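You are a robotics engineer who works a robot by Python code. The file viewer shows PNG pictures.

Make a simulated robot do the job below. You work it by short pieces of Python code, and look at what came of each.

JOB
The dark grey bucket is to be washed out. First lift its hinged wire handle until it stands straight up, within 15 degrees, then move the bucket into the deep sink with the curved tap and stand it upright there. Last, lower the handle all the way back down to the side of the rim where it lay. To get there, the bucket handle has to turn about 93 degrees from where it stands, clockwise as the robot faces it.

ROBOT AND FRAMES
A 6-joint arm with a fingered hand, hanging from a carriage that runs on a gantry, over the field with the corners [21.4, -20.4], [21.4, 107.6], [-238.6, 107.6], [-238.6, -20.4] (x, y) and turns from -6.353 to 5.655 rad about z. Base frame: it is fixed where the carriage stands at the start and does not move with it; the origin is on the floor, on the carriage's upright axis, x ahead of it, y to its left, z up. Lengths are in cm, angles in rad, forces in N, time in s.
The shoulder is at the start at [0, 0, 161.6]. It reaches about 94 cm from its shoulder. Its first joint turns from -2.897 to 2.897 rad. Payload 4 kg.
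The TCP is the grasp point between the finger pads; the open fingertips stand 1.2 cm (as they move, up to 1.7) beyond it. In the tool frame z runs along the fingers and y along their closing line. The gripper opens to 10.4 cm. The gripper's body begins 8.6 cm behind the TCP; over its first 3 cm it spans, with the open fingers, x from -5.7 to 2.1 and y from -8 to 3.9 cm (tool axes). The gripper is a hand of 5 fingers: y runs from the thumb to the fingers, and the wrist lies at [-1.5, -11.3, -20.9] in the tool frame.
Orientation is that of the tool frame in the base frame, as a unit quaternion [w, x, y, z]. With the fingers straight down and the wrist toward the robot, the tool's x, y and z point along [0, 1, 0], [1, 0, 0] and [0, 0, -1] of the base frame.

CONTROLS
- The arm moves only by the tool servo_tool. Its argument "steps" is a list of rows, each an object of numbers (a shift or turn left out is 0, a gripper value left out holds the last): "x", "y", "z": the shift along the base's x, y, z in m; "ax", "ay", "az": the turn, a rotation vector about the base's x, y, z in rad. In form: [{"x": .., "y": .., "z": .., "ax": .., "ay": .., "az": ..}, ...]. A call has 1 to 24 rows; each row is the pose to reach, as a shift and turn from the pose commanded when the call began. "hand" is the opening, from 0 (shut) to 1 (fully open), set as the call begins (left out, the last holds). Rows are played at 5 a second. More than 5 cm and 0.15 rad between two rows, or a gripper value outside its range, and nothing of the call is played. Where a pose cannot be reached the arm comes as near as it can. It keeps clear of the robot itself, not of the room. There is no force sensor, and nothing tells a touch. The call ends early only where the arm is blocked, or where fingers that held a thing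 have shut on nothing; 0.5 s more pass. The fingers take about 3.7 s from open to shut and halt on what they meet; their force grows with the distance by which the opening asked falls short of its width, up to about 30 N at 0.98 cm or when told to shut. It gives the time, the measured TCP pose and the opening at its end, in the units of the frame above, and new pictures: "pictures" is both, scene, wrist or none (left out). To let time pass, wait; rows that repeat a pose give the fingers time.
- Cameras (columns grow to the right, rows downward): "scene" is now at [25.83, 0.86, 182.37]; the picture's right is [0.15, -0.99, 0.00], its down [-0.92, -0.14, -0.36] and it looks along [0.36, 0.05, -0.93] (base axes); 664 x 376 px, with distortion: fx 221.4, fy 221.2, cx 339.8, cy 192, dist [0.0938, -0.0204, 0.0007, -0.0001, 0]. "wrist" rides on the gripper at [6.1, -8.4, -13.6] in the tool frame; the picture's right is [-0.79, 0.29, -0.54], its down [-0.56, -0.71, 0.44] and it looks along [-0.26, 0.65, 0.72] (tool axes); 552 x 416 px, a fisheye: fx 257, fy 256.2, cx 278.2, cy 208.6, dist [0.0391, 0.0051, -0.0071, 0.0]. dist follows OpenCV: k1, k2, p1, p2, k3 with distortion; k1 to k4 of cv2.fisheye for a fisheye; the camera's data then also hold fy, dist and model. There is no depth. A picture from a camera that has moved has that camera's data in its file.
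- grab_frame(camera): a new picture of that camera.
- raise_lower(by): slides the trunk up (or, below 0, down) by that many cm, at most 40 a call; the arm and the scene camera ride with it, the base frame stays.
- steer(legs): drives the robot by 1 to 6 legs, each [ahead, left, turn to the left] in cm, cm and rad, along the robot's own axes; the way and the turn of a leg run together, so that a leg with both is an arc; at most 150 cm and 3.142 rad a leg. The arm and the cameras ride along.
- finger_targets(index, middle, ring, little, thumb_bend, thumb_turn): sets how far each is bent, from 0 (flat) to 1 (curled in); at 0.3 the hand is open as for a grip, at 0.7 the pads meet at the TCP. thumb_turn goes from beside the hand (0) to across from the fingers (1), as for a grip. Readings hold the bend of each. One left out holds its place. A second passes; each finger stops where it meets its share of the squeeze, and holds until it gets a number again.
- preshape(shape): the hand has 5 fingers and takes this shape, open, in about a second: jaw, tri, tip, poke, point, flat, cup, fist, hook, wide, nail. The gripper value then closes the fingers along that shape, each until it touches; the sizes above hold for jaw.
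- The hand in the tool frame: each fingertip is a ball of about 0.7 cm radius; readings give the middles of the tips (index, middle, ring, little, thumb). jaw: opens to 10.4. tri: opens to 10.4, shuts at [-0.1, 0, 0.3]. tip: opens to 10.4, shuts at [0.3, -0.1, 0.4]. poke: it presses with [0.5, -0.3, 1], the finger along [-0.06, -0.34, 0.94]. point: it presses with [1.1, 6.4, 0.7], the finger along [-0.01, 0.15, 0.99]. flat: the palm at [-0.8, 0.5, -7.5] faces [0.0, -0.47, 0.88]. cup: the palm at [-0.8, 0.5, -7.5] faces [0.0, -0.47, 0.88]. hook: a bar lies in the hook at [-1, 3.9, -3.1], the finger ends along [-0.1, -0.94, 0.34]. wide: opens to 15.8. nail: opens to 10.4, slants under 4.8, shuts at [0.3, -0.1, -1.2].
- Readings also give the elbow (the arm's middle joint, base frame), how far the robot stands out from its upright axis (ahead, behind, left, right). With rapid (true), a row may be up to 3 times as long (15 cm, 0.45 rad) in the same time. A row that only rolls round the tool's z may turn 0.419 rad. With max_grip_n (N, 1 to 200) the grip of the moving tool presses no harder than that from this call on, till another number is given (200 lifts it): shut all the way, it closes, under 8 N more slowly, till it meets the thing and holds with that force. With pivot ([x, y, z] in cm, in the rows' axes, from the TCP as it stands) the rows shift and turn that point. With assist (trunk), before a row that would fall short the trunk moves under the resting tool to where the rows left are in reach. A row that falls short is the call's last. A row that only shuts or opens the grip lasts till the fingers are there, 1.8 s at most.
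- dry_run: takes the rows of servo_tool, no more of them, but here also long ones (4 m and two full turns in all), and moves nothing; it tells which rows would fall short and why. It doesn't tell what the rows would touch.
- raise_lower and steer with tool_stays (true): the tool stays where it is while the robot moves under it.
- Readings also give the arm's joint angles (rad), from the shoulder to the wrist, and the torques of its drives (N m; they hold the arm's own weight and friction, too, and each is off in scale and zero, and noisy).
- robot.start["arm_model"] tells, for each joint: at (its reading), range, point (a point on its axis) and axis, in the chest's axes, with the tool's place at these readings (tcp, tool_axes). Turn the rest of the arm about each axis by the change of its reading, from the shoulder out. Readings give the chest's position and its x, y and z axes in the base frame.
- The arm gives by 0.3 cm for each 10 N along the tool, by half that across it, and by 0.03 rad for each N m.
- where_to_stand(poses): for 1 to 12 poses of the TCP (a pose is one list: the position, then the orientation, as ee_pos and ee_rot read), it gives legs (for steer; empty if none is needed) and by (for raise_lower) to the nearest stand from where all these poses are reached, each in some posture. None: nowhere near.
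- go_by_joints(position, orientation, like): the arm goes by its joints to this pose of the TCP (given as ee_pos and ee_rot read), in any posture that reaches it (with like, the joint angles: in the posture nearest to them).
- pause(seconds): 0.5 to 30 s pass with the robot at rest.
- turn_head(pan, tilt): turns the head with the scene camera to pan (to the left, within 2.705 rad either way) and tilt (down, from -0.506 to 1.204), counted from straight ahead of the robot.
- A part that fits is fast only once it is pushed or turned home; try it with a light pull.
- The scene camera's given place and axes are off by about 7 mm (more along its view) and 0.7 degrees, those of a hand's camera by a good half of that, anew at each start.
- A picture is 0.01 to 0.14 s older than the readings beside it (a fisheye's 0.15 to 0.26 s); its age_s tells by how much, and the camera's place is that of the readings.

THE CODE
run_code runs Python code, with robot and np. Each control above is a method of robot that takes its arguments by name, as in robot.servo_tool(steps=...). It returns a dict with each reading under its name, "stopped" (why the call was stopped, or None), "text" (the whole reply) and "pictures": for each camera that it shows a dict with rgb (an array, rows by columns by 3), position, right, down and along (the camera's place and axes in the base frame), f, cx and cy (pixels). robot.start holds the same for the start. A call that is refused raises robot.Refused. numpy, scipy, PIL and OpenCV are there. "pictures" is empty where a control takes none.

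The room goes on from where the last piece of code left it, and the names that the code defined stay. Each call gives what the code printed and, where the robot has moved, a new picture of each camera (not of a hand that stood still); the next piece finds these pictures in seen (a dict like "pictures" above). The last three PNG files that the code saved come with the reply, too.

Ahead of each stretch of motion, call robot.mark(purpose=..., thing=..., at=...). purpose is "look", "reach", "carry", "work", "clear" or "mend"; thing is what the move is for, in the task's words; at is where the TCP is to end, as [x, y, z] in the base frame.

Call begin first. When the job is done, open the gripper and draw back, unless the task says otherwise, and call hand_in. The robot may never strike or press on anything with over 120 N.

Request:
begin()

```text
The code runs in /workdir/runs/start0.
clock: 0.0
ee_pos: [46.35, 26.85, 131.26]
ee_rot: [-0.001, 0.707, 0.707, 0.0]
grip_width: 10.35
shape: jaw
bend: [0.3, 0.3, 0.3, 0.3, 0.3, 0.98]
fingertips: [[1.08, 5.8, 0.28], [-1.1, 5.91, 0.43], [-3.19, 5.9, 0.04], [-5.46, 5.48, -1.77], [0.05, -5.88, 0.15]]
joint angles: [-0.503, 0.503, 0.0, 1.983, -0.75, -2.011, 1.115]
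joint torques: [-0.06, 18.4, 0.31, 6.77, 0.28, 0.46, 0.1]
elbow: [18.97, 10.37, 130.46]
trunk travel left (down, up): [-56.6, 3.2]
robot x, y, heading: [0.09, -0.06, -0.004]
stands out: [53.9, 9.7, 34.7, 9.6]
chest position: [-0.02, -0.01, 161.6]
chest axes: [[1.0, 0.0, 0.0], [0.0, 1.0, 0.0], [0.0, 0.0, 1.0]]
head pan, tilt: [0.148, 1.201]
at 0 s; pictures: scene, wrist
```

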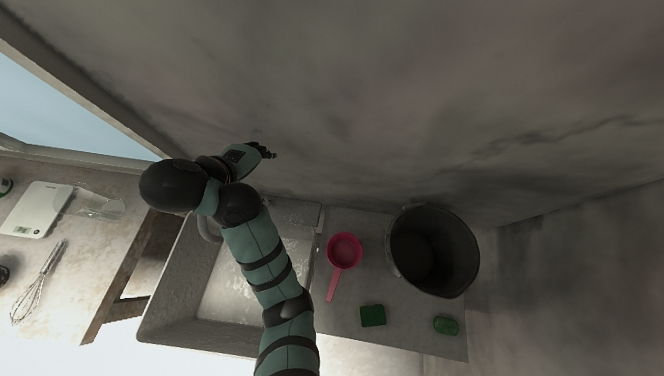

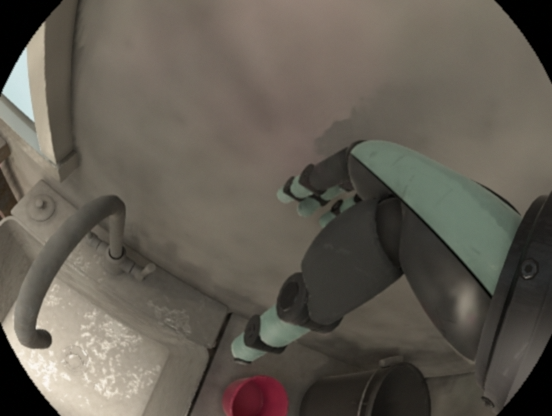

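```python
import cv2, json
from PIL import Image
s=robot.start
for k,v in s.items():
    if k not in('pictures','text'): print(k,v)
for c,p in s['pictures'].items():
    print(c,{k:v for k,v in p.items() if k!='rgb'})
def crop(p,x0,y0,x1,y1,sc,name,gamma=0.6):
    im=p['rgb'][y0:y1,x0:x1].astype(float)/255
    im=(np.clip(im,0,1)**gamma*255).astype(np.uint8)
    im=cv2.resize(im,None,fx=sc,fy=sc,interpolation=cv2.INTER_CUBIC)
    Image.fromarray(im).save(name)
crop(s['pictures']['scene'],370,185,500,315,7,'a.png')
crop(s['pictures']['scene'],120,170,400,376,4,'b.png')
crop(s['pictures']['wrist'],0,150,552,416,2,'c.png')
```

```text
stopped None
clock 0.0
ee_pos [46.35, 26.85, 131.26]
ee_rot [-0.001, 0.707, 0.707, 0.0]
grip_width 10.35
shape jaw
bend [0.3, 0.3, 0.3, 0.3, 0.3, 0.98]
fingertips [[1.08, 5.8, 0.28], [-1.1, 5.91, 0.43], [-3.19, 5.9, 0.04], [-5.46, 5.48, -1.77], [0.05, -5.88, 0.15]]
joint angles [-0.503, 0.503, 0.0, 1.983, -0.75, -2.011, 1.115]
joint torques [-0.06, 18.4, 0.31, 6.77, 0.28, 0.46, 0.1]
elbow [18.97, 10.37, 130.46]
trunk travel left (down, up) [-56.6, 3.2]
robot x, y, heading [0.09, -0.06, -0.004]
stands out [53.9, 9.7, 34.7, 9.6]
chest position [-0.02, -0.01, 161.6]
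chest axes [[1.0, 0.0, 0.0], [0.0, 1.0, 0.0], [0.0, 0.0, 1.0]]
head pan, tilt [0.148, 1.201]
arm_model {'at': [-0.50283, 0.50248, 0.0, 1.98287, -0.75032, -2.0101, 1.11474], 'range': [[-2.86234, 2.86234], [-1.15192, 2.16421], [0.0, 0.0], [0.03491, 2.56563], [-1.46608, 1.46608], [-2.00713, 2.00713], [-3.00197, 3.00197]], 'point': [[0.0, 0.0, 10.28], [0.0, 0.0, 0.0], [4.76, 2.62, -9.88], [18.74, 10.31, -31.14], [34.49, 18.97, -13.94], [34.98, 25.32, -9.41], [39.19, 25.32, -15.0]], 'axis': [[0.0, 0.0, -1.0], [0.4819, -0.8762, 0.0], [0.0, 0.0, 0.0], [0.4819, -0.8762, 0.0], [0.6942, 0.3818, -0.6101], [0.7171, -0.4404, 0.5403], [0.6018, 0.0001, -0.7987]], 'slides': [False, False, False, False, False, False, False], 'tcp': [46.33, 26.83, -30.33], 'tool_axes': [[-0.0001, 1.0, 0.0], [1.0, 0.0001, 0.0], [0.0, 0.0, -1.0]]}
scene {'position': array([ 25.83,   0.86, 182.37]), 'right': array([ 0.1473, -0.9891,  0.    ]), 'down': array([-0.9219, -0.1373, -0.3624]), 'along': array([ 0.3584,  0.0534, -0.932 ]), 'f': 221.4, 'cx': 339.8, 'cy': 192.0, 'fy': 221.2, 'dist': array([ 0.0938, -0.0204,  0.0007, -0.0001,  0.    ]), 'model': 'radial', 'age_s': 0.031}
wrist {'position': array([ 38.02,  32.96, 144.93]), 'right': array([ 0.2891, -0.789 ,  0.5421]), 'down': array([-0.7056, -0.5583, -0.4364]), 'along': array([ 0.647 , -0.2563, -0.7181]), 'f': 257.0, 'cx': 278.2, 'cy': 208.6, 'fy': 256.2, 'dist': array([ 0.0391,  0.0051, -0.0071,  0.    ]), 'model': 'fisheye', 'age_s': 0.153}
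at 0 s; pictures: a.png, b.png, c.png
```

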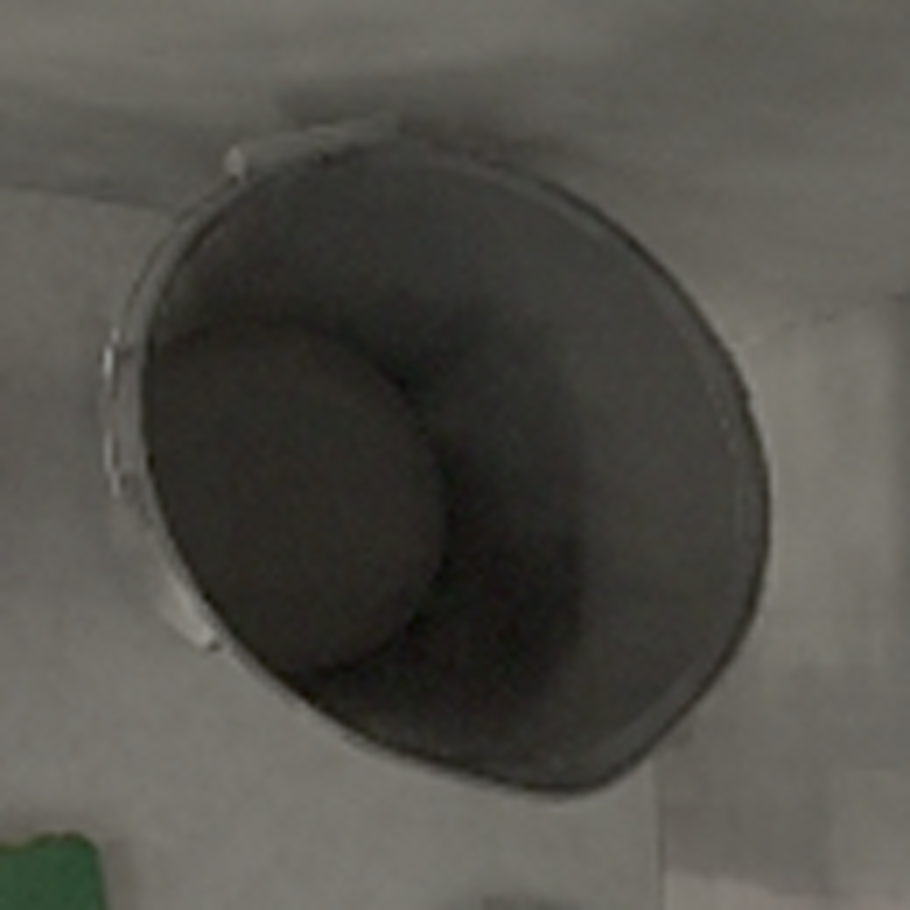

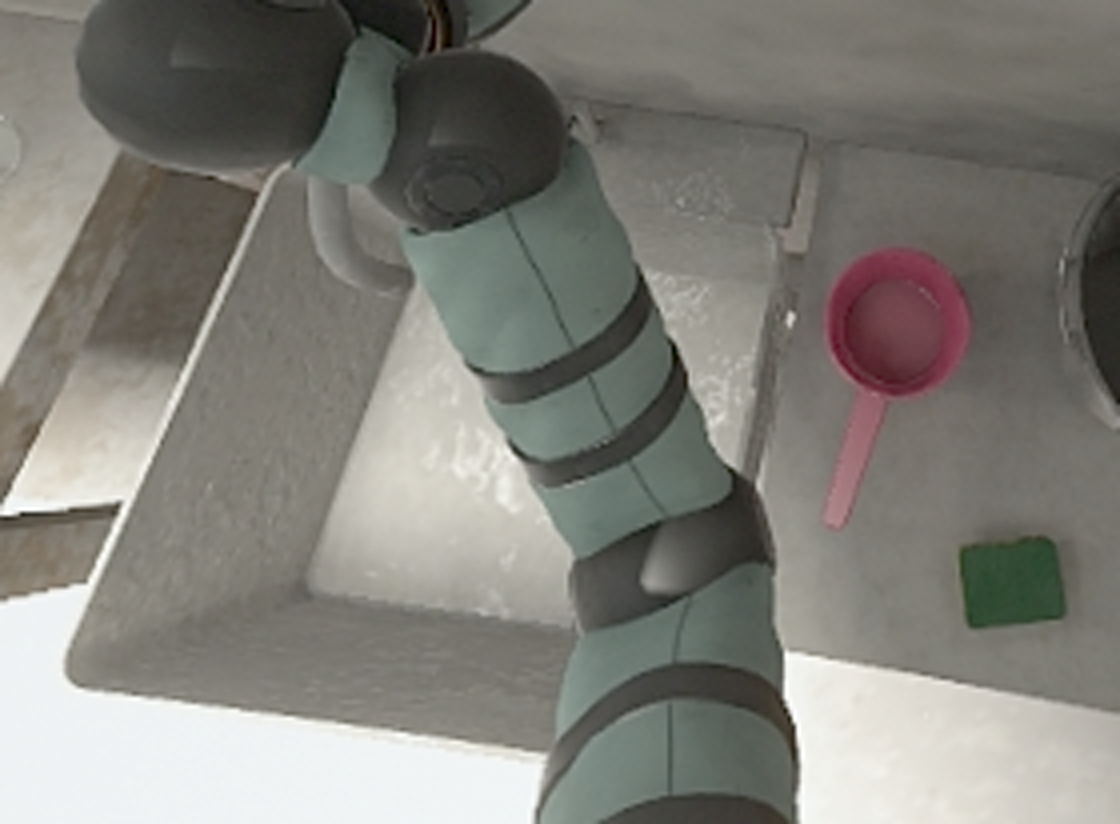

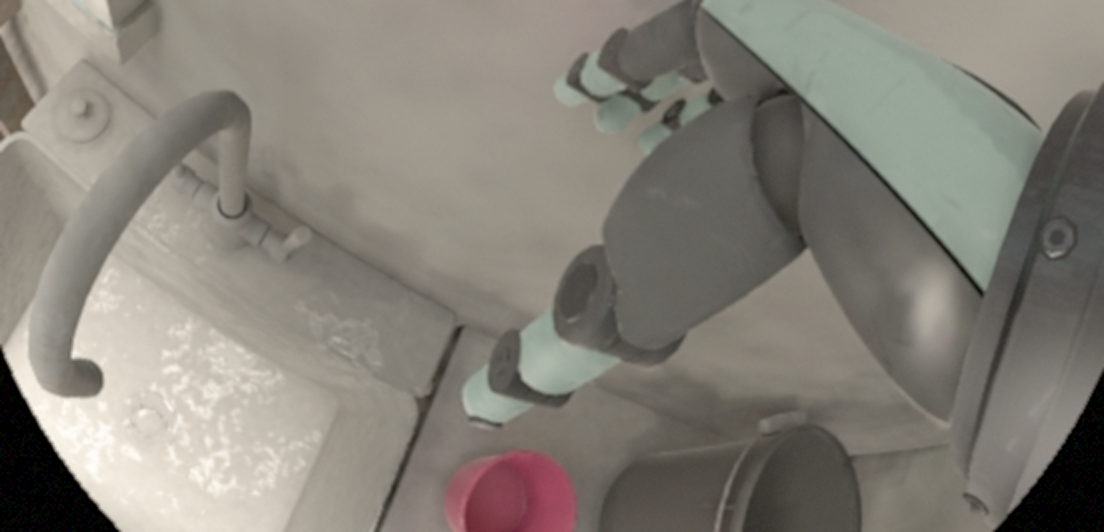

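```python
from scipy.spatial.transform import Rotation as Rot
from scipy.optimize import least_squares
np.set_printoptions(precision=3,suppress=True,linewidth=150)
def Kof(p): return np.array([[p['f'],0,p['cx']],[0,p.get('fy',p['f']),p['cy']],[0,0,1.]])
def Rof(p):
    R=np.array([p['right'],p['down'],p['along']]).T
    u,_,vt=np.linalg.svd(R); return u@vt
def ray(p,uv):
    uv=np.array(uv,float).reshape(-1,1,2)
    if p['model']=='fisheye': n=cv2.fisheye.undistortPoints(uv,Kof(p),np.array(p['dist']))
    else: n=cv2.undistortPointsIter(uv,Kof(p),np.array(p['dist']),None,None,(3,100,1e-9))
    n=n.reshape(-1,2); d=np.c_[n,np.ones(len(n))]@Rof(p).T
    d/=np.linalg.norm(d,axis=1)[:,None]
    return d.squeeze()
def proj(p,P):
    P=np.array(P,float).reshape(-1,3); c=(P-p['position'])@Rof(p)
    if p['model']=='fisheye':
        r=np.hypot(c[:,0],c[:,1]); th=np.arctan2(r,c[:,2]); k=p['dist']
        td=th*(1+k[0]*th**2+k[1]*th**4+k[2]*th**6+k[3]*th**8)
        return np.c_[p['f']*td*c[:,0]/r+p['cx'],p['fy']*td*c[:,1]/r+p['cy']].squeeze()
    o,_=cv2.projectPoints(c.reshape(-1,1,3),np.zeros(3),np.zeros(3),Kof(p),np.array(p['dist']))
    return o.squeeze()
def onz(p,uv,z):
    d=ray(p,uv).reshape(-1,3); t=(z-p['position'][2])/d[:,2]; return (p['position']+d*t[:,None]).squeeze()
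def tri(*obs):
    A=np.zeros((3,3));b=np.zeros(3);L=[]
    for p,uv in obs:
        d=ray(p,uv);M=np.eye(3)-np.outer(d,d);A+=M;b+=M@p['position'];L.append((M,p['position']))
    X=np.linalg.solve(A,b); return X,[round(float(np.linalg.norm(M@(X-o))),2) for M,o in L]
def avg(cam,n=6):
    fs=[]
    for i in range(n):
        r=robot.grab_frame(camera=cam); p=r['pictures'][cam]; fs.append(p['rgb'].astype(float))
    p=dict(p); p['rgb']=np.mean(fs,0); return p
S0=s['pictures']['scene'];W0=s['pictures']['wrist']
print('sink corner back right',tri((S0,(120+806/4,170+133/4)),(W0,(458/2,150+323/2))))
print('sink ledge corner',tri((S0,(120+789/4,170+226/4)),(W0,(425/2,150+396/2))))
print('grip L',tri((S0,(370+235/7,185+163/7)),(W0,(762/2,150+427/2))))
print('grip R',tri((S0,(370+398/7,185+125/7)),(W0,(806/2,150+417/2))))
print('tap lever',tri((S0,(120+580/4,170+108/4)),(W0,(303/2,150+234/2))))
r=robot.grab_frame(camera='scene');print(r['text'])
```

```text
sink corner back right (array([55.169, 13.743, 86.915]), [0.7, 0.7])
sink ledge corner (array([45.127, 13.787, 86.137]), [0.2, 0.2])
grip L (array([ 51.919, -17.999, 106.764]), [0.19, 0.19])
grip R (array([ 54.809, -25.585, 107.794]), [0.15, 0.15])
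tap lever (array([ 50.825,  34.166, 100.175]), [0.23, 0.23])
taken
at 0 s; pictures: none, as the robot has not moved
```

```python
S0=avg('scene',10);W0=avg('wrist',10)
def crop(p,x0,y0,x1,y1,sc,name,gamma=0.7,pts=None,lines=None,auto=True):
    im=p['rgb'][y0:y1,x0:x1].astype(np.float32)/255
    if auto:
        lo,hi=np.percentile(im,0.2),np.percentile(im,99.9); im=(im-lo)/(hi-lo)
    im=cv2.resize(im,None,fx=sc,fy=sc,interpolation=cv2.INTER_CUBIC)
    im=np.ascontiguousarray((np.clip(im,0,1)**gamma*255).astype(np.uint8))
    f=lambda q:((np.array(q).reshape(-1,2)-[x0,y0]+0.5)*sc-0.5)
    if pts is not None:
        for q in f(proj(p,pts)): cv2.circle(im,(int(round(q[0])),int(round(q[1]))),2,(255,0,0),-1)
    if lines is not None:
        cols=[(255,0,0),(0,255,0),(0,128,255),(255,255,0),(255,0,255),(0,255,255)]
        for i,l in enumerate(lines): cv2.polylines(im,[np.round(f(proj(p,l))).astype(np.int32)],False,cols[i%6],1)
    Image.fromarray(im).save(name)
def un(q,x0,y0,sc): return (np.array(q,float)+0.5)/sc-0.5+[x0,y0]
crop(S0,375,190,490,305,8,'a.png')
crop(W0,280,336,450,416,6,'b.png')
crop(W0,0,170,240,416,4,'c.png')
```

```text
at 0 s; pictures: a.png, b.png, c.png
```

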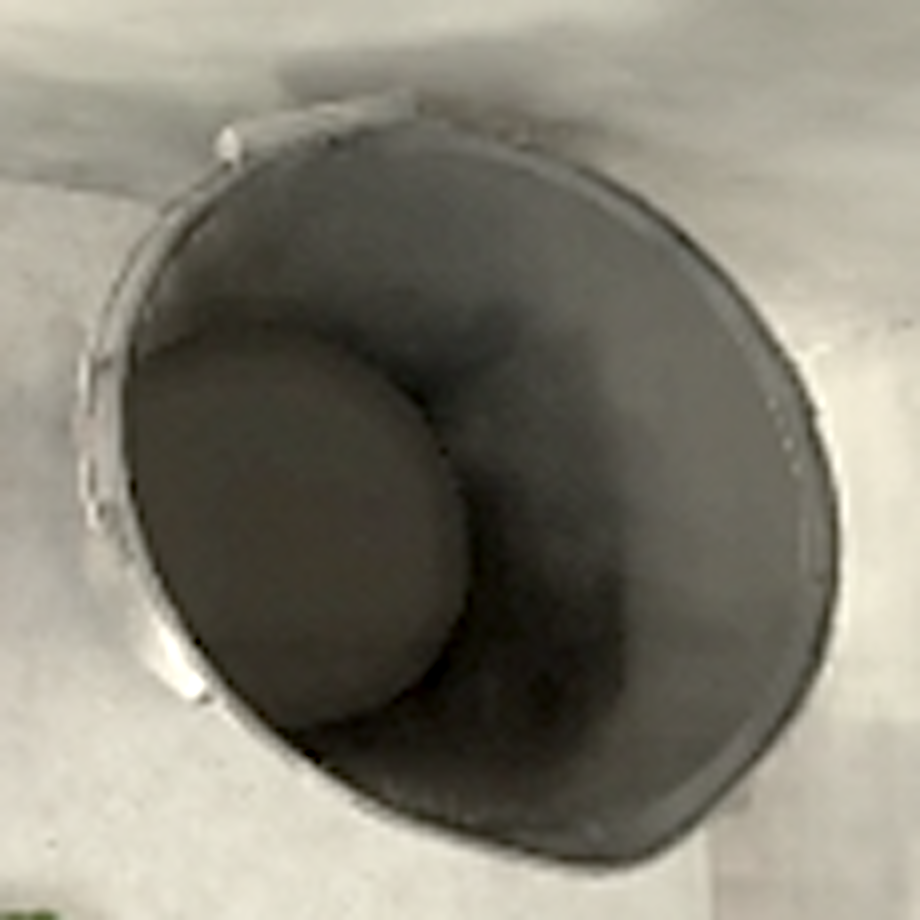

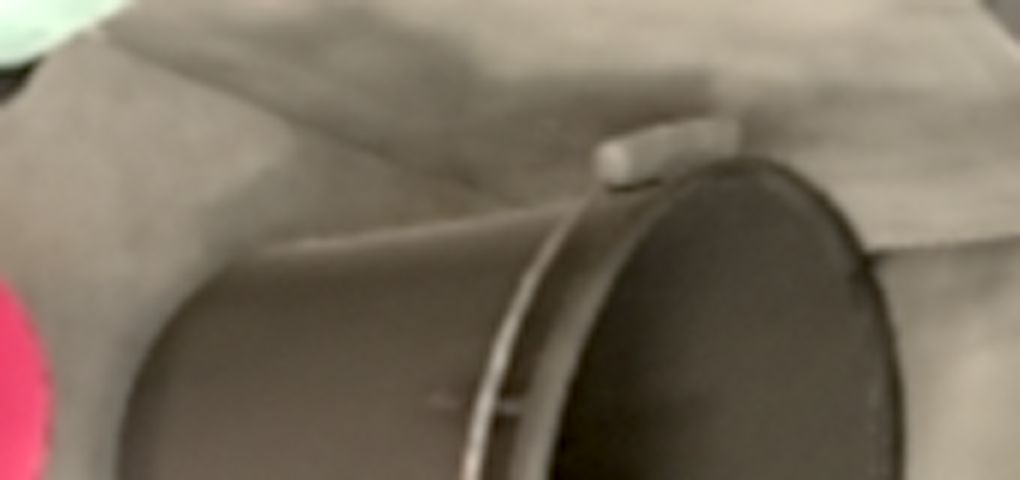

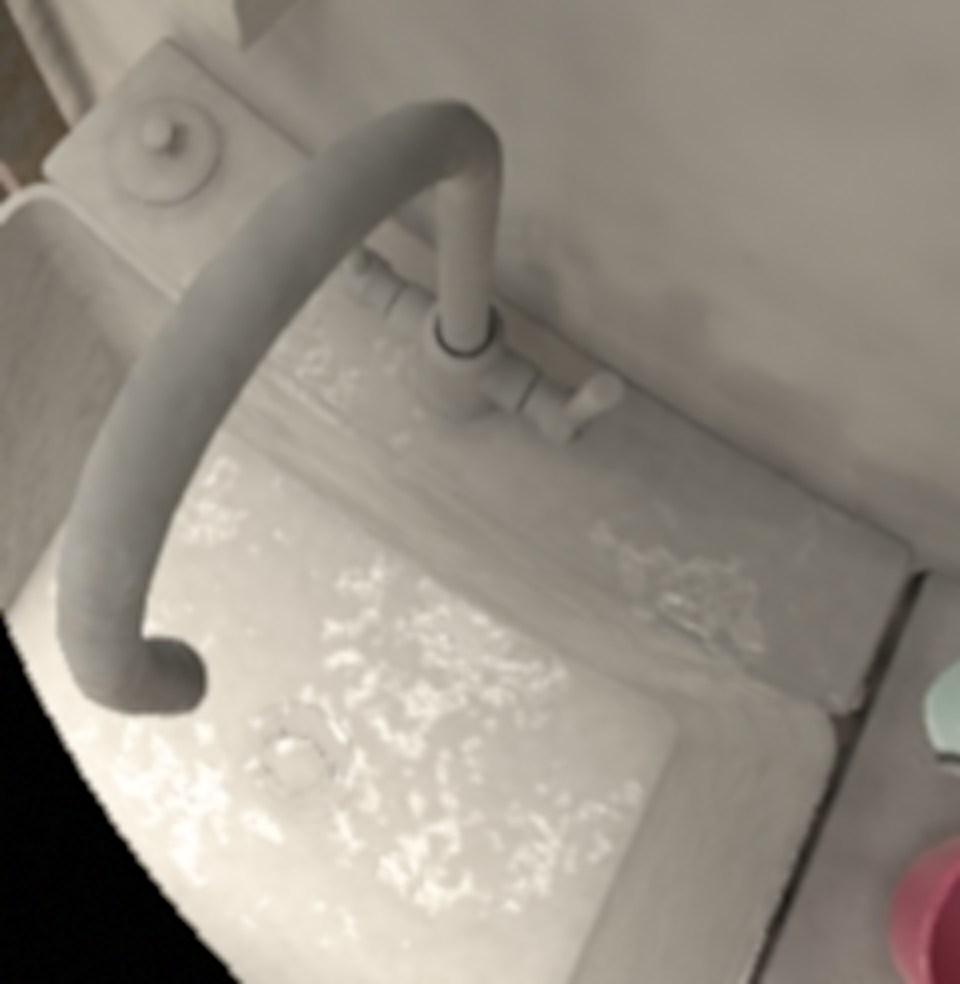

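```python
# inner edge of the rim
si=un([(128,370),(122,430),(128,490),(147,560),(185,635),(250,712),(330,778),(150,290),(195,220),(250,172)],375,190,8)
so=un([(520,140),(600,175),(690,240),(760,320),(808,400),(838,520),(835,610)],375,190,8)
wi=un([(553,470),(565,390),(590,305),(625,240),(665,197)],280,336,6)
wo=un([(745,156),(790,170),(835,210),(870,260),(897,350),(906,450)],280,336,6)
def res(x):
    cx,cy,z,ri,ro=x
    r=[]
    for p,u,R in((S0,si,ri),(S0,so,ro),(W0,wi,ri),(W0,wo,ro)):
        P=onz(p,u,z); r+=list(np.hypot(P[:,0]-cx,P[:,1]-cy)-R)
    r.append((ro-ri-0.7)*2)
    return r
o=least_squares(res,[40,-28,108,12,13]);print(o.x,np.round(o.fun,2))
sb=un([(250,320),(340,342),(420,410),(465,510),(462,610),(410,690),(320,732),(170,345)],375,190,8)
for z in(85,86,87,88):
    P=onz(S0,sb,z)
    o2=least_squares(lambda x:np.hypot(P[:,0]-x[0],P[:,1]-x[1])-x[2],[40,-28,9]);print(z,o2.x,np.abs(o2.fun).max())
print('spout',onz(S0,un((620,870),375,190,8),o.x[2]))
print('left ear',onz(S0,un([(90,370),(95,520),(195,695)],375,190,8),106))
for z in (85,86.5):
  print('wall line scene',onz(S0,[un((20,183),375,190,8),un((130,203),375,190,8),un((830,143),120,170,4)],z))
  print('wall line wrist',onz(W0,un([(120,45),(300,120),(480,195)],280,336,6),z))
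print('sink top',onz(S0,un([(66,670),(100,690),(530,750),(275,170),(775,230),(757,480),(790,650)],120,170,4),86))
print('counter front', onz(S0,[(467,362),(330,334),(465,300)],86))
for z in (52,56,60): print('sink floor',z,onz(S0,un([(308,595),(560,622),(410,290),(700,278)],120,170,4),z),onz(W0,un([(675,715),(570,980),(225,430),(295,762)],0,170,4),z))
```

```text
[ 39.798 -26.6   109.503  13.255  13.824] [-0.14 -0.07 -0.04  0.03  0.06  0.01  0.13 -0.01  0.1   0.24  0.03 -0.02 -0.06 -0.06  0.07  0.04  0.05 -0.71 -0.22  0.27  0.46  0.41 -0.01 -0.23
 -0.41 -0.13 -0.05  0.23 -0.26]
85 [ 39.859 -26.166  10.146] 0.2562562888126845
86 [ 39.715 -25.888  10.042] 0.253624525969526
87 [ 39.571 -25.611   9.938] 0.25099275677554544
88 [ 39.427 -25.333   9.834] 0.24836097773627763
spout [ 26.101 -31.806 109.503]
left ear [[ 41.638 -12.658 106.   ]
 [ 35.541 -13.256 106.   ]
 [ 29.541 -17.541 106.   ]]
wall line scene [[ 55.914 -11.761  85.   ]
 [ 55.68  -17.955  85.   ]
 [ 55.87   11.239  85.   ]]
wall line wrist [[ 55.563  -9.293  85.   ]
 [ 55.579 -21.221  85.   ]
 [ 55.23  -35.631  85.   ]]
wall line scene [[ 55.451 -11.567  86.5  ]
 [ 55.22  -17.665  86.5  ]
 [ 55.407  11.079  86.5  ]]
wall line wrist [[ 55.124  -8.235  86.5  ]
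 [ 55.14  -19.865  86.5  ]
 [ 54.8   -33.915  86.5  ]]
sink top [[-1.512 68.868 86.   ]
 [-2.577 65.326 86.   ]
 [-2.553 27.453 86.   ]
 [43.91  70.185 86.   ]
 [44.836 15.4   86.   ]
 [20.444 12.321 86.   ]
 [ 7.397  6.476 86.   ]]
counter front [[  7.457 -45.969  86.   ]
 [  7.511   1.735  86.   ]
 [ 26.457 -46.996  86.   ]]
sink floor 52 [[-0.857 68.526 52.   ]
 [-0.018 37.227 52.   ]
 [36.042 69.73  52.   ]
 [43.134 29.886 52.   ]] [[41.919 16.946 52.   ]
 [17.221 15.647 52.   ]
 [41.853 61.151 52.   ]
 [22.612 42.346 52.   ]]
sink floor 56 [[-0.039 66.45  56.   ]
 [ 0.775 36.111 56.   ]
 [35.728 67.617 56.   ]
 [42.603 28.995 56.   ]] [[41.751 17.636 56.   ]
 [18.116 16.393 56.   ]
 [41.688 59.937 56.   ]
 [23.276 41.942 56.   ]]
sink floor 60 [[ 0.78  64.374 60.   ]
 [ 1.568 34.995 60.   ]
 [35.415 65.504 60.   ]
 [42.072 28.105 60.   ]] [[41.583 18.325 60.   ]
 [19.011 17.138 60.   ]
 [41.523 58.724 60.   ]
 [23.939 41.538 60.   ]]
at 0 s; pictures: none, as the robot has not moved
```

```python
AM=s['arm_model'];q0=np.array(AM['at']);RNG=np.array(AM['range']);PT=np.array(AM['point']);AX=np.array(AM['axis'])
T0R=np.array(AM['tool_axes']).T;T0p=np.array(AM['tcp']);IDX=[0,1,3,4,5,6]
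def rv(v): return Rot.from_rotvec(v).as_matrix()
def rod(a,t):
    K=np.array([[0,-a[2],a[1]],[a[2],0,-a[0]],[-a[1],a[0],0]]);return np.eye(3)+np.sin(t)*K+(1-np.cos(t))*K@K
AXn=[a/np.linalg.norm(a) if np.linalg.norm(a)>0 else a for a in AX]
def fk(q):
    R=np.eye(3);t=np.zeros(3);pts=[];axs=[]
    for i in IDX:
        pts.append(R@PT[i]+t);axs.append(R@AXn[i])
        Ri=rod(AXn[i],q[i]-q0[i]); t=R@(PT[i]-Ri@PT[i])+t; R=R@Ri
    return R@T0p+t,R@T0R,np.array(pts),np.array(axs)
def Rz(a): return rod([0,0,1],a)
def ik(P,R,chest,hd,qi):
    P=Rz(-hd)@(np.array(P)-chest);R=Rz(-hd)@R;q=np.array(qi,float)
    for it in range(80):
        p,Rc,pts,axs=fk(q);e=np.r_[P-p,20*Rot.from_matrix(R@Rc.T).as_rotvec()]
        if np.linalg.norm(e)<0.01:break
        J=np.r_[np.cross(axs,p-pts).T,20*axs.T]
        d=J.T@np.linalg.solve(J@J.T+0.5*np.eye(6),e);d*=min(1,0.3/np.abs(d).max())
        q[IDX]+=d;q=np.clip(q,RNG[:,0],RNG[:,1])
    return q,np.linalg.norm(e),pts@Rz(hd).T+chest
RD=np.array([[0,1,0],[1,0,0],[0,0,-1.]]).T
D=np.pi/180
def ori(yaw,pitch=0,roll=0):
    # yaw: azimuth of tool y; pitch>0: tool z points back (inward), tool y down; roll about tool y
    return Rz(yaw*D)@rod([0,1,0],pitch*D)@RD@rod([0,1,0],roll*D)
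for ch,hd in(([0,-20,161.6],0),([-8,-20,161.6],0),([5,-20,161.6],0),([0,0,161.6],0)):
  print(ch)
  for P,o_ in(([45,-17,120],(45,0)),([47,-17,107],(55,0)),([47,-17,107],(55,20)),([45,-15,107],(80,30)),([50,-22,108],(20,-15)),([40,-26.5,122],(20,0)),([40,-26.5,135],(20,0)),([40,-26.5,122],(20,30)),([40,-26.5,135],(20,30))):
    q,e,pts=ik(P,ori(*o_),np.array(ch),hd,q0);print('  ',P,o_,q[IDX],round(e,2),pts[2],pts[4])
```

```text
[0, -20, 161.6]
   [45, -17, 120] (45, 0) [-0.031  0.284  1.967  1.197 -2.007 -1.802] 0.69 [ 14.132 -19.558 126.568] [ 38.038 -26.097 140.923]
   [47, -17, 107] (55, 0) [ 0.021  0.594  0.984  1.466 -2.007 -3.002] 13.27 [ 24.132 -20.497 132.538] [ 49.399 -28.796 128.962]
   [47, -17, 107] (55, 20) [-0.157  0.572  1.122  1.466 -1.793 -2.714] 9.51 [ 23.216 -16.32  132.025] [ 49.793 -19.982 131.441]
   [45, -15, 107] (80, 30) [-0.2    0.321  1.486  0.541 -1.793 -1.723] 0.0 [ 15.119 -16.927 127.116] [ 46.597 -14.645 130.792]
   [50, -22, 108] (20, -15) [ 0.416  0.057  1.672 -0.866 -0.772  0.153] 0.0 [  5.395 -22.383 124.285] [ 35.126 -29.021 125.27 ]
   [40, -26.5, 122] (20, 0) [ 0.175  0.127  2.241  0.969 -1.945 -1.367] 0.0 [  8.352 -21.47  124.786] [ 29.849 -31.803 142.918]
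   [40, -26.5, 135] (20, 0) [ 0.268  0.392  2.433  0.521 -2.007 -0.905] 10.51 [ 17.193 -24.722 128.294] [ 28.998 -32.007 156.946]
   [40, -26.5, 122] (20, 30) [ 0.167  0.321  1.994  0.101 -2.007 -0.594] 6.35 [ 15.207 -22.563 127.113] [ 41.059 -27.727 146.282]
   [40, -26.5, 135] (20, 30) [ 0.181  0.676  2.187  0.066 -2.007 -0.551] 23.37 [ 26.015 -24.749 134.621] [ 38.226 -27.511 164.735]
[-8, -20, 161.6]
   [45, -17, 120] (45, 0) [-0.037  0.529  1.585  1.466 -1.995 -2.113] 0.34 [ 14.2   -19.18  131.044] [ 38.152 -26.078 140.987]
   [47, -17, 107] (55, 0) [-0.017  0.811  0.688  1.466 -1.998 -3.002] 13.62 [ 20.085 -19.564 136.337] [ 45.654 -26.945 132.895]
   [47, -17, 107] (55, 20) [-0.201  0.563  1.179  1.166 -1.647 -1.915] 5.27 [ 13.153 -16.222 130.528] [ 43.536 -16.851 132.875]
   [45, -15, 107] (80, 30) [-0.241  0.61   1.035  1.009 -1.649 -2.162] 1.58 [ 14.452 -15.183 131.602] [ 45.59  -13.712 131.335]
   [50, -22, 108] (20, -15) [ 0.324  0.254  1.41  -0.723 -0.735  0.078] 0.0 [  4.405 -24.161 126.16 ] [ 35.126 -29.021 125.269]
   [40, -26.5, 122] (20, 0) [ 0.123  0.327  1.969  1.132 -1.878 -1.5  ] 0.0 [  7.515 -21.913 127.208] [ 29.846 -31.803 142.916]
   [40, -26.5, 135] (20, 0) [ 0.195  0.502  2.151  0.591 -2.007 -0.957] 4.86 [ 12.982 -24.131 130.457] [ 29.691 -31.865 156.151]
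   [40, -26.5, 122] (20, 30) [ 0.137  0.493  1.692  0.117 -2.007 -0.586] 2.27 [ 12.903 -22.886 130.265] [ 41.107 -27.709 145.855]
   [40, -26.5, 135] (20, 30) [ 0.146  0.734  1.814  0.076 -2.007 -0.541] 13.55 [ 19.67  -24.066 136.203] [ 40.565 -27.74  160.967]
[5, -20, 161.6]
   [45, -17, 120] (45, 0) [-0.027  0.153  2.148  1.108 -2.007 -1.706] 1.38 [ 14.415 -19.743 125.015] [ 38.03  -26.104 140.937]
   [47, -17, 107] (55, 0) [-0.003  0.318  1.477  1.466 -2.007 -2.827] 10.16 [ 20.323 -19.945 127.069] [ 45.954 -27.633 129.083]
   [47, -17, 107] (55, 20) [-0.16   0.259  1.604  1.202 -1.798 -1.971] 0.0 [ 18.086 -17.889 126.224] [ 46.222 -20.743 130.541]
   [45, -15, 107] (80, 30) [-0.207  0.179  1.683  0.438 -1.841 -1.61 ] 0.0 [ 15.173 -17.859 125.28 ] [ 46.596 -14.647 130.791]
   [50, -22, 108] (20, -15) [ 0.497 -0.058  1.806 -0.968 -0.773  0.185] 0.0 [  6.364 -20.737 123.854] [ 35.126 -29.021 125.27 ]
   [40, -26.5, 122] (20, 0) [ 0.213  0.01   2.383  0.932 -1.982 -1.356] 0.0 [  9.029 -20.87  124.047] [ 29.849 -31.803 142.918]
   [40, -26.5, 135] (20, 0) [ 0.335  0.342  2.566  0.499 -2.007 -0.904] 14.14 [ 20.229 -25.302 127.437] [ 29.336 -32.439 157.163]
   [40, -26.5, 122] (20, 30) [ 0.191  0.219  2.165  0.096 -2.007 -0.61 ] 8.54 [ 16.616 -22.247 125.722] [ 40.978 -27.734 146.675]
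   [40, -26.5, 135] (20, 30) [ 0.231  0.912  2.566  0.065 -2.007 -0.555] 44.06 [ 36.153 -27.339 141.53 ] [ 29.102 -26.207 173.351]
[0, 0, 161.6]
   [45, -17, 120] (45, 0) [ 0.454  0.456  1.689  1.129 -2.007 -2.188] 7.55 [ 17.899  -8.728 129.497] [ 37.713 -26.256 141.516]
   [47, -17, 107] (55, 0) [ 0.41   0.737  0.731  1.466 -2.007 -3.002] 7.41 [ 23.992 -10.462 134.358] [ 44.103 -27.717 130.127]
   [47, -17, 107] (55, 20) [ 0.258  0.66   0.958  1.466 -1.835 -2.968] 1.38 [ 22.712  -6.106 132.035] [ 45.584 -20.298 131.582]
   [45, -15, 107] (80, 30) [ 0.225  0.374  1.405  0.523 -1.817 -2.131] 0.0 [ 16.794  -3.832 127.978] [ 46.594 -14.647 130.791]
   [50, -22, 108] (20, -15) [ 0.853  0.386  1.216 -1.224 -0.674  0.037] 0.0 [ 11.593 -13.261 128.18 ] [ 35.126 -29.021 125.27 ]
   [40, -26.5, 122] (20, 0) [ 0.658  0.418  1.822  1.125 -2.007 -1.947] 5.02 [ 14.788 -11.418 128.765] [ 29.674 -31.829 143.172]
   [40, -26.5, 135] (20, 0) [ 0.716  0.607  2.037  0.752 -2.007 -1.503] 13.71 [ 18.492 -16.095 132.857] [ 28.38  -31.787 157.689]
   [40, -26.5, 122] (20, 30) [ 0.564  0.493  1.697  0.185 -2.007 -1.068] 3.6 [ 17.824 -11.28  130.259] [ 41.095 -27.716 145.95 ]
   [40, -26.5, 135] (20, 30) [ 0.578  0.74   1.828  0.122 -2.007 -0.997] 15.26 [ 23.548 -15.373 136.374] [ 40.351 -27.486 161.523]
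at 0 s; pictures: none, as the robot has not moved
```

```python
def ikm(P,R,ch,hd=0,qi=None):
    best=None
    az=-(np.arctan2(P[1]-ch[1],P[0]-ch[0])-hd)
    for q5 in(-1.9,-1.1):
      for q6 in (-1,0.5):
        q,e,pts=ik(P,R,np.array(ch,float),hd,[az,0.35,0,1.6,0,q5,q6])
        m=np.min(np.minimum(q-RNG[:,0],RNG[:,1]-q)[IDX]) if e<0.05 else -e
        if best is None or m>best[0]:best=(m,q,pts)
    return best
BAR=np.array([-1,3.9,-3.1])
path=[([48.5,-13,116],55,30),([48.5,-15,107],55,30),([48.5,-15,107],55,22),([48,-19,115],35,22),([39.8,-26.5,121.5],20,15),([39.8,-26.5,121.5],20,22),([39.8,-26.5,130],20,5),([39.8,-26.5,130],20,15)]
for cx in(-14,-10,-6,-3,0,5):
    print(cx,[ (round(b[0],2),round(b[1][4],1),round(b[1][5],2)) for b in [ikm(np.array(P)-ori(y,p_)@BAR,ori(y,p_),[cx,-20,161.6]) for P,y,p_ in path]])
```

```text
-14 [(np.float64(0.29), np.float64(-1.2), np.float64(-1.46)), (np.float64(0.6), np.float64(-0.5), np.float64(-1.34)), (np.float64(0.63), np.float64(-0.7), np.float64(-1.22)), (np.float64(0.14), np.float64(-1.3), np.float64(-1.38)), (np.float64(0.13), np.float64(0.6), np.float64(-1.88)), (np.float64(0.06), np.float64(0.3), np.float64(-1.95)), (np.float64(0.02), np.float64(0.7), np.float64(-1.99)), (np.float64(-2.61), np.float64(0.4), np.float64(-2.01))]
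-10 [(np.float64(0.2), np.float64(0.4), np.float64(-1.81)), (np.float64(0.58), np.float64(-0.9), np.float64(-1.43)), (np.float64(0.45), np.float64(-1.0), np.float64(-1.29)), (np.float64(0.27), np.float64(1.0), np.float64(-1.74)), (np.float64(0.08), np.float64(0.5), np.float64(-1.93)), (np.float64(0.0), np.float64(0.3), np.float64(-2.01)), (np.float64(-1.22), np.float64(0.6), np.float64(-2.01)), (np.float64(-4.84), np.float64(0.4), np.float64(-2.01))]
-6 [(np.float64(0.12), np.float64(0.3), np.float64(-1.89)), (np.float64(0.2), np.float64(-1.3), np.float64(-1.46)), (np.float64(0.17), np.float64(-1.3), np.float64(-1.32)), (np.float64(0.2), np.float64(0.7), np.float64(-1.81)), (np.float64(0.03), np.float64(0.5), np.float64(-1.97)), (np.float64(-1.49), np.float64(0.3), np.float64(-2.01)), (np.float64(-2.94), np.float64(0.6), np.float64(-2.01)), (np.float64(-7.06), np.float64(0.3), np.float64(-2.01))]
-3 [(np.float64(0.07), np.float64(0.3), np.float64(-1.94)), (np.float64(0.32), np.float64(0.9), np.float64(-1.69)), (np.float64(-0.9), np.float64(-1.5), np.float64(-1.33)), (np.float64(0.16), np.float64(0.6), np.float64(-1.84)), (np.float64(0.01), np.float64(0.5), np.float64(-2.0)), (np.float64(-2.5), np.float64(0.3), np.float64(-2.01)), (np.float64(-4.22), np.float64(0.6), np.float64(-2.01)), (np.float64(-8.75), np.float64(0.3), np.float64(-2.01))]
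0 [(np.float64(0.03), np.float64(0.2), np.float64(-1.98)), (np.float64(0.27), np.float64(0.6), np.float64(-1.74)), (np.float64(-5.74), np.float64(-1.5), np.float64(-1.33)), (np.float64(0.13), np.float64(0.5), np.float64(-1.87)), (np.float64(-0.47), np.float64(0.5), np.float64(-2.01)), (np.float64(-3.37), np.float64(0.3), np.float64(-2.01)), (np.float64(-5.49), np.float64(0.6), np.float64(-2.01)), (np.float64(-10.51), np.float64(0.3), np.float64(-2.01))]
5 [(np.float64(-0.9), np.float64(0.2), np.float64(-2.01)), (np.float64(0.22), np.float64(0.4), np.float64(-1.78)), (np.float64(0.23), np.float64(1.2), np.float64(-1.78)), (np.float64(0.09), np.float64(0.5), np.float64(-1.91)), (np.float64(-1.36), np.float64(0.5), np.float64(-2.01)), (np.float64(-4.51), np.float64(0.3), np.float64(-2.01)), (np.float64(-7.49), np.float64(0.6), np.float64(-2.01)), (np.float64(-13.78), np.float64(0.3), np.float64(-2.01))]
at 0 s; pictures: none, as the robot has not moved
```

```python
robot.mark(purpose="reach",thing="bucket handle",at=[45,7,131.3])
r=robot.steer(legs=[[-1.5,-19.8,0]])
print(r['text'])
S1=avg('scene',10);W1=avg('wrist',10)
crop(S1,0,0,664,376,2,'a.png')
crop(W1,0,0,552,416,2,'b.png')
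```

```text
clock: 1.8
ee_pos: [44.92, 6.79, 131.26]
ee_rot: [0.0, 0.709, 0.705, 0.0]
grip_width: 10.35
shape: jaw
bend: [0.3, 0.3, 0.3, 0.3, 0.3, 0.98]
fingertips: [[1.08, 5.8, 0.28], [-1.1, 5.91, 0.43], [-3.19, 5.9, 0.04], [-5.46, 5.48, -1.77], [0.05, -5.88, 0.15]]
joint angles: [-0.503, 0.503, 0.0, 1.983, -0.75, -2.011, 1.115]
joint torques: [-0.41, 18.44, 0.51, 6.55, 0.19, 0.32, 0.12]
elbow: [17.38, -9.52, 130.74]
trunk travel left (down, up): [-56.6, 3.2]
robot x, y, heading: [-1.38, -19.97, -0.009]
stands out: [53.9, 9.7, 34.7, 9.6]
chest position: [-1.38, -19.95, 161.61]
chest axes: [[1.0, -0.0038, 0.0], [0.0038, 1.0, 0.0], [0.0, 0.0, 1.0]]
head pan, tilt: [0.148, 1.201]
at 2 s; pictures: scene, wrist, a.png, b.png
```

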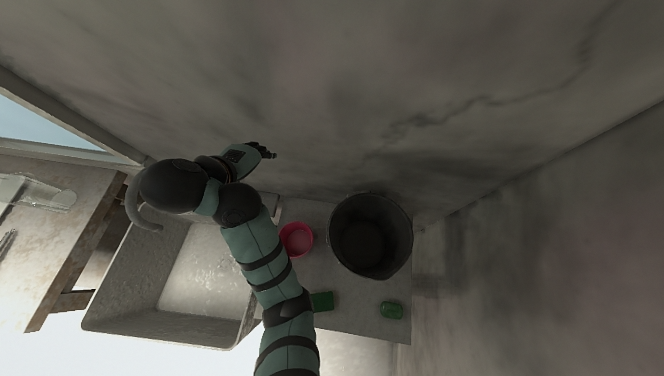

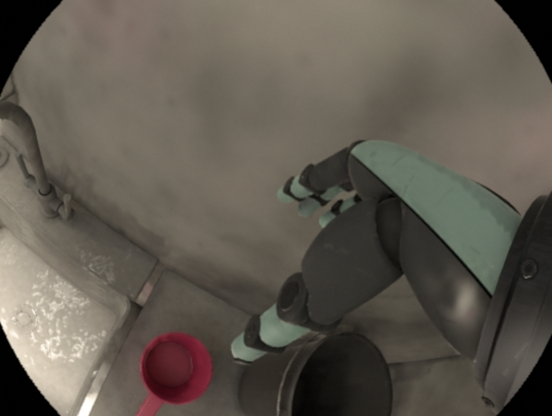

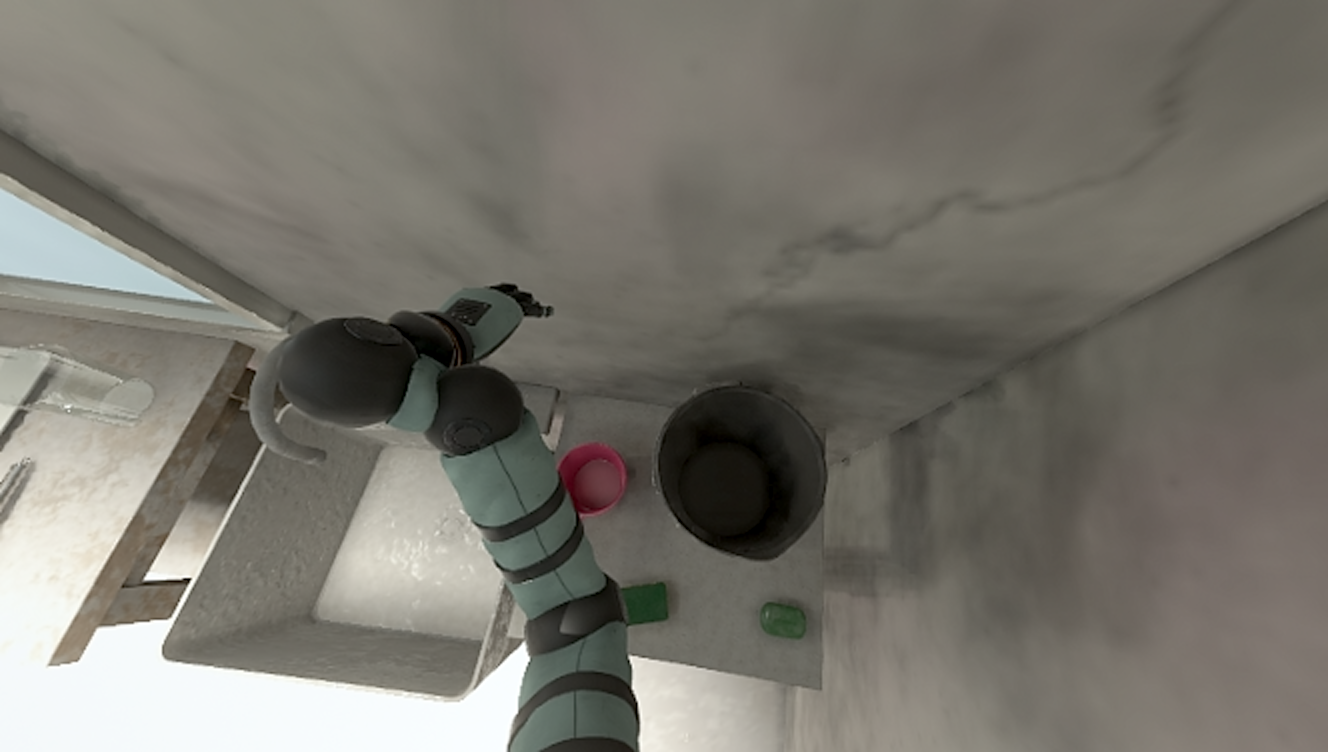

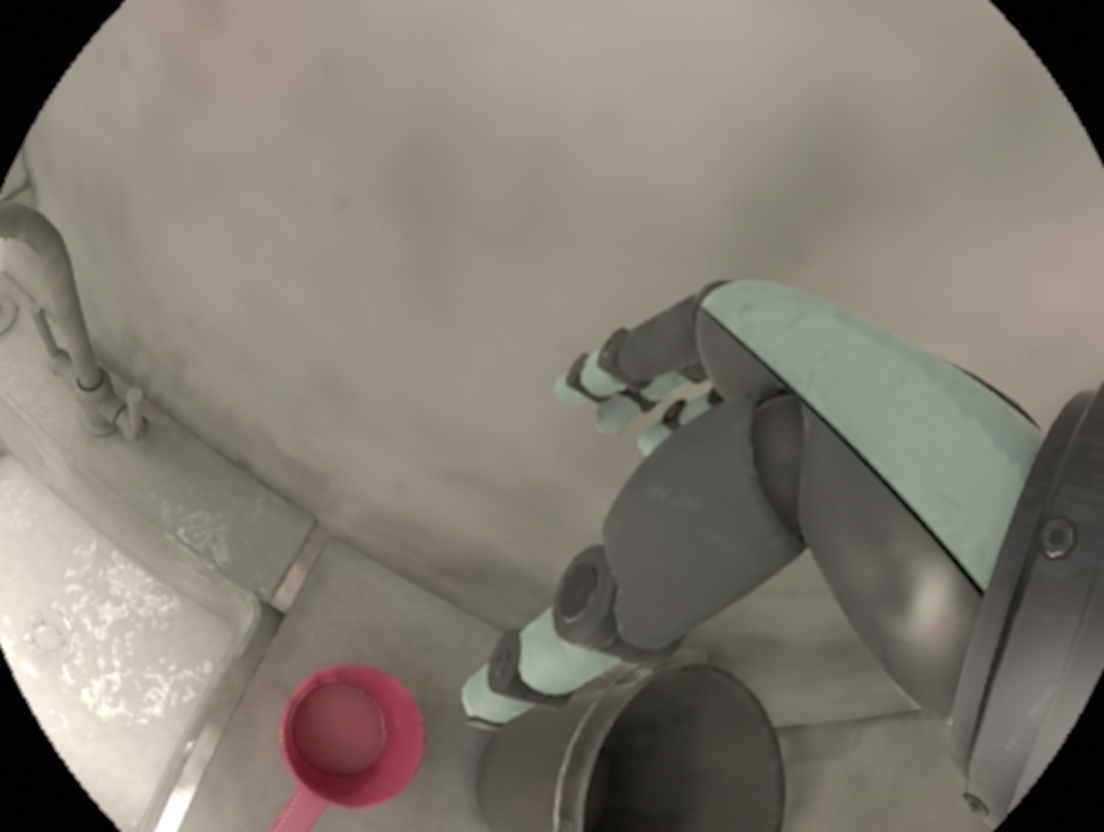

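```python
crop(S1,320,182,422,286,9,'a.png',gamma=0.8)
crop(W1,230,310,400,416,7,'b.png',gamma=0.8)
crop(S1,70,160,330,360,4,'c.png')
print(S1['position'],W1['position'])
```

```text
[ 24.32 -19.08 182.37] [ 36.45  12.88 144.86]
at 2 s; pictures: a.png, b.png, c.png
```

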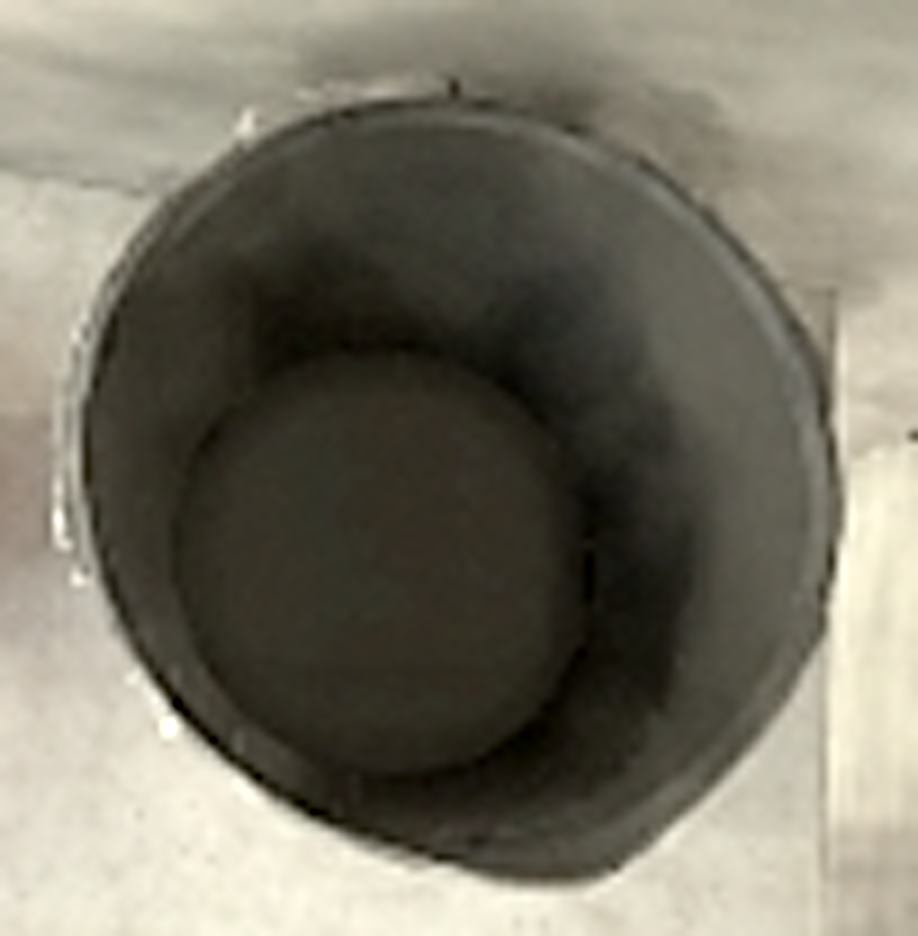

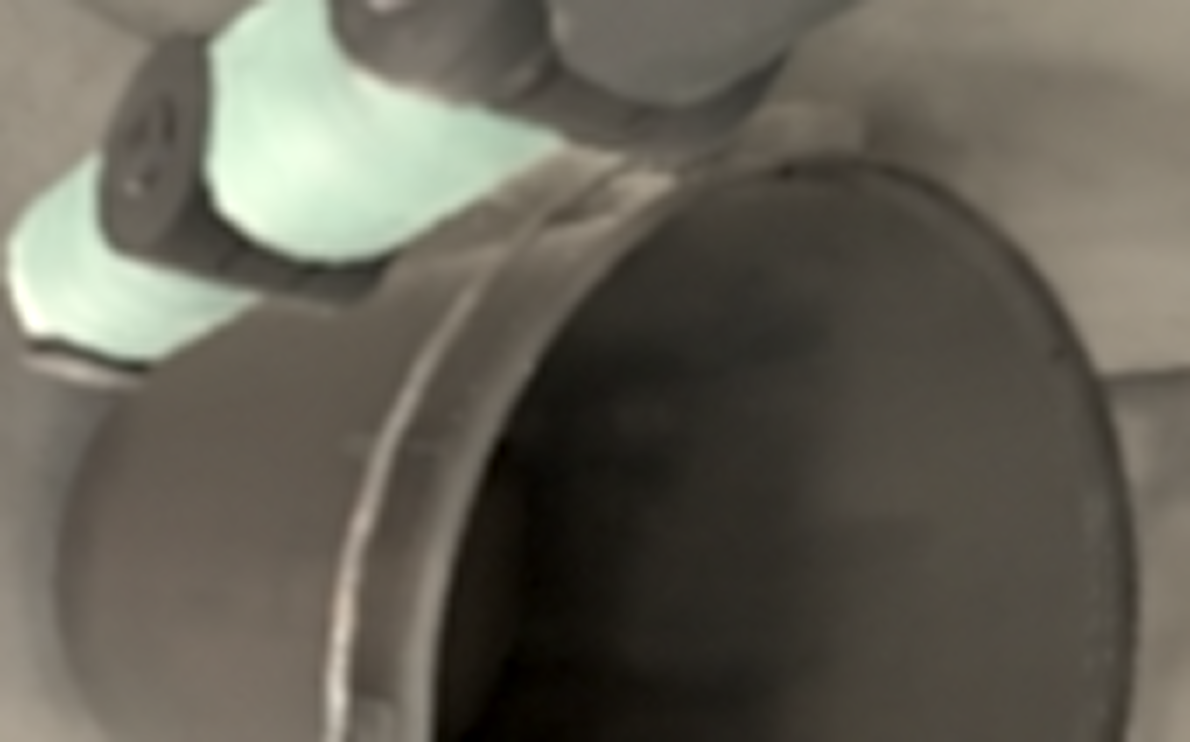

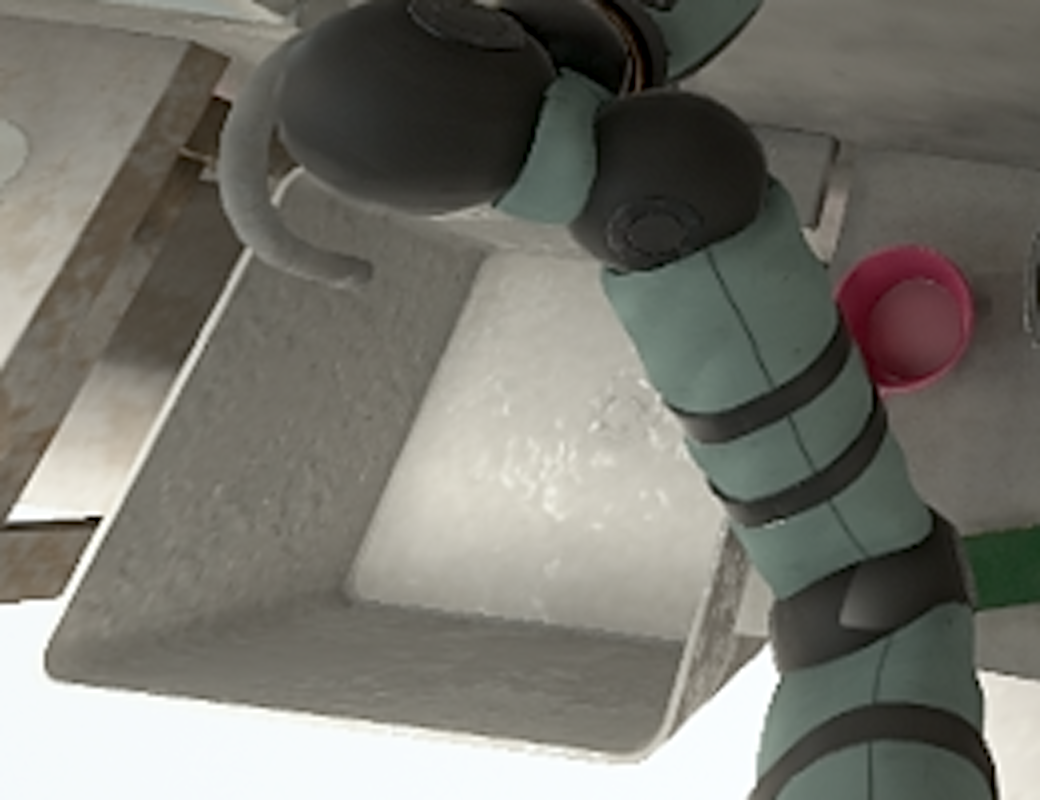

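```python
r=robot.preshape(shape='hook')
print(r['text'])
S2=avg('scene',10);W2=avg('wrist',10)
crop(W2,0,0,552,416,2,'a.png')
crop(W2,230,310,400,416,7,'b.png',gamma=0.8)
crop(S2,200,125,300,195,9,'c.png')
```

```text
clock: 3.4
ee_pos: [44.99, 6.73, 131.25]
ee_rot: [0.0, 0.709, 0.705, 0.0]
grip_width: 4.01
shape: hook
bend: [0.56, 0.49, 0.55, 0.64, 0.76, 0.13]
fingertips: [[0.94, 3.51, -1.39], [-1.03, 3.95, -0.82], [-2.92, 3.3, -1.36], [-4.81, 2.38, -2.81], [4.85, 4.91, -4.2]]
joint angles: [-0.503, 0.503, 0.0, 1.983, -0.75, -2.011, 1.115]
joint torques: [-0.35, 18.46, 0.62, 6.54, 0.23, 0.41, 0.18]
elbow: [17.12, -9.52, 130.52]
trunk travel left (down, up): [-56.6, 3.2]
robot x, y, heading: [-1.39, -20.02, -0.009]
stands out: [54.1, 9.7, 34.7, 9.6]
chest position: [-1.39, -20.0, 161.61]
chest axes: [[1.0, -0.0038, 0.0], [0.0038, 1.0, 0.0], [0.0, 0.0, 1.0]]
head pan, tilt: [0.148, 1.201]
at 3 s; pictures: scene, wrist, a.png, b.png, c.png
```

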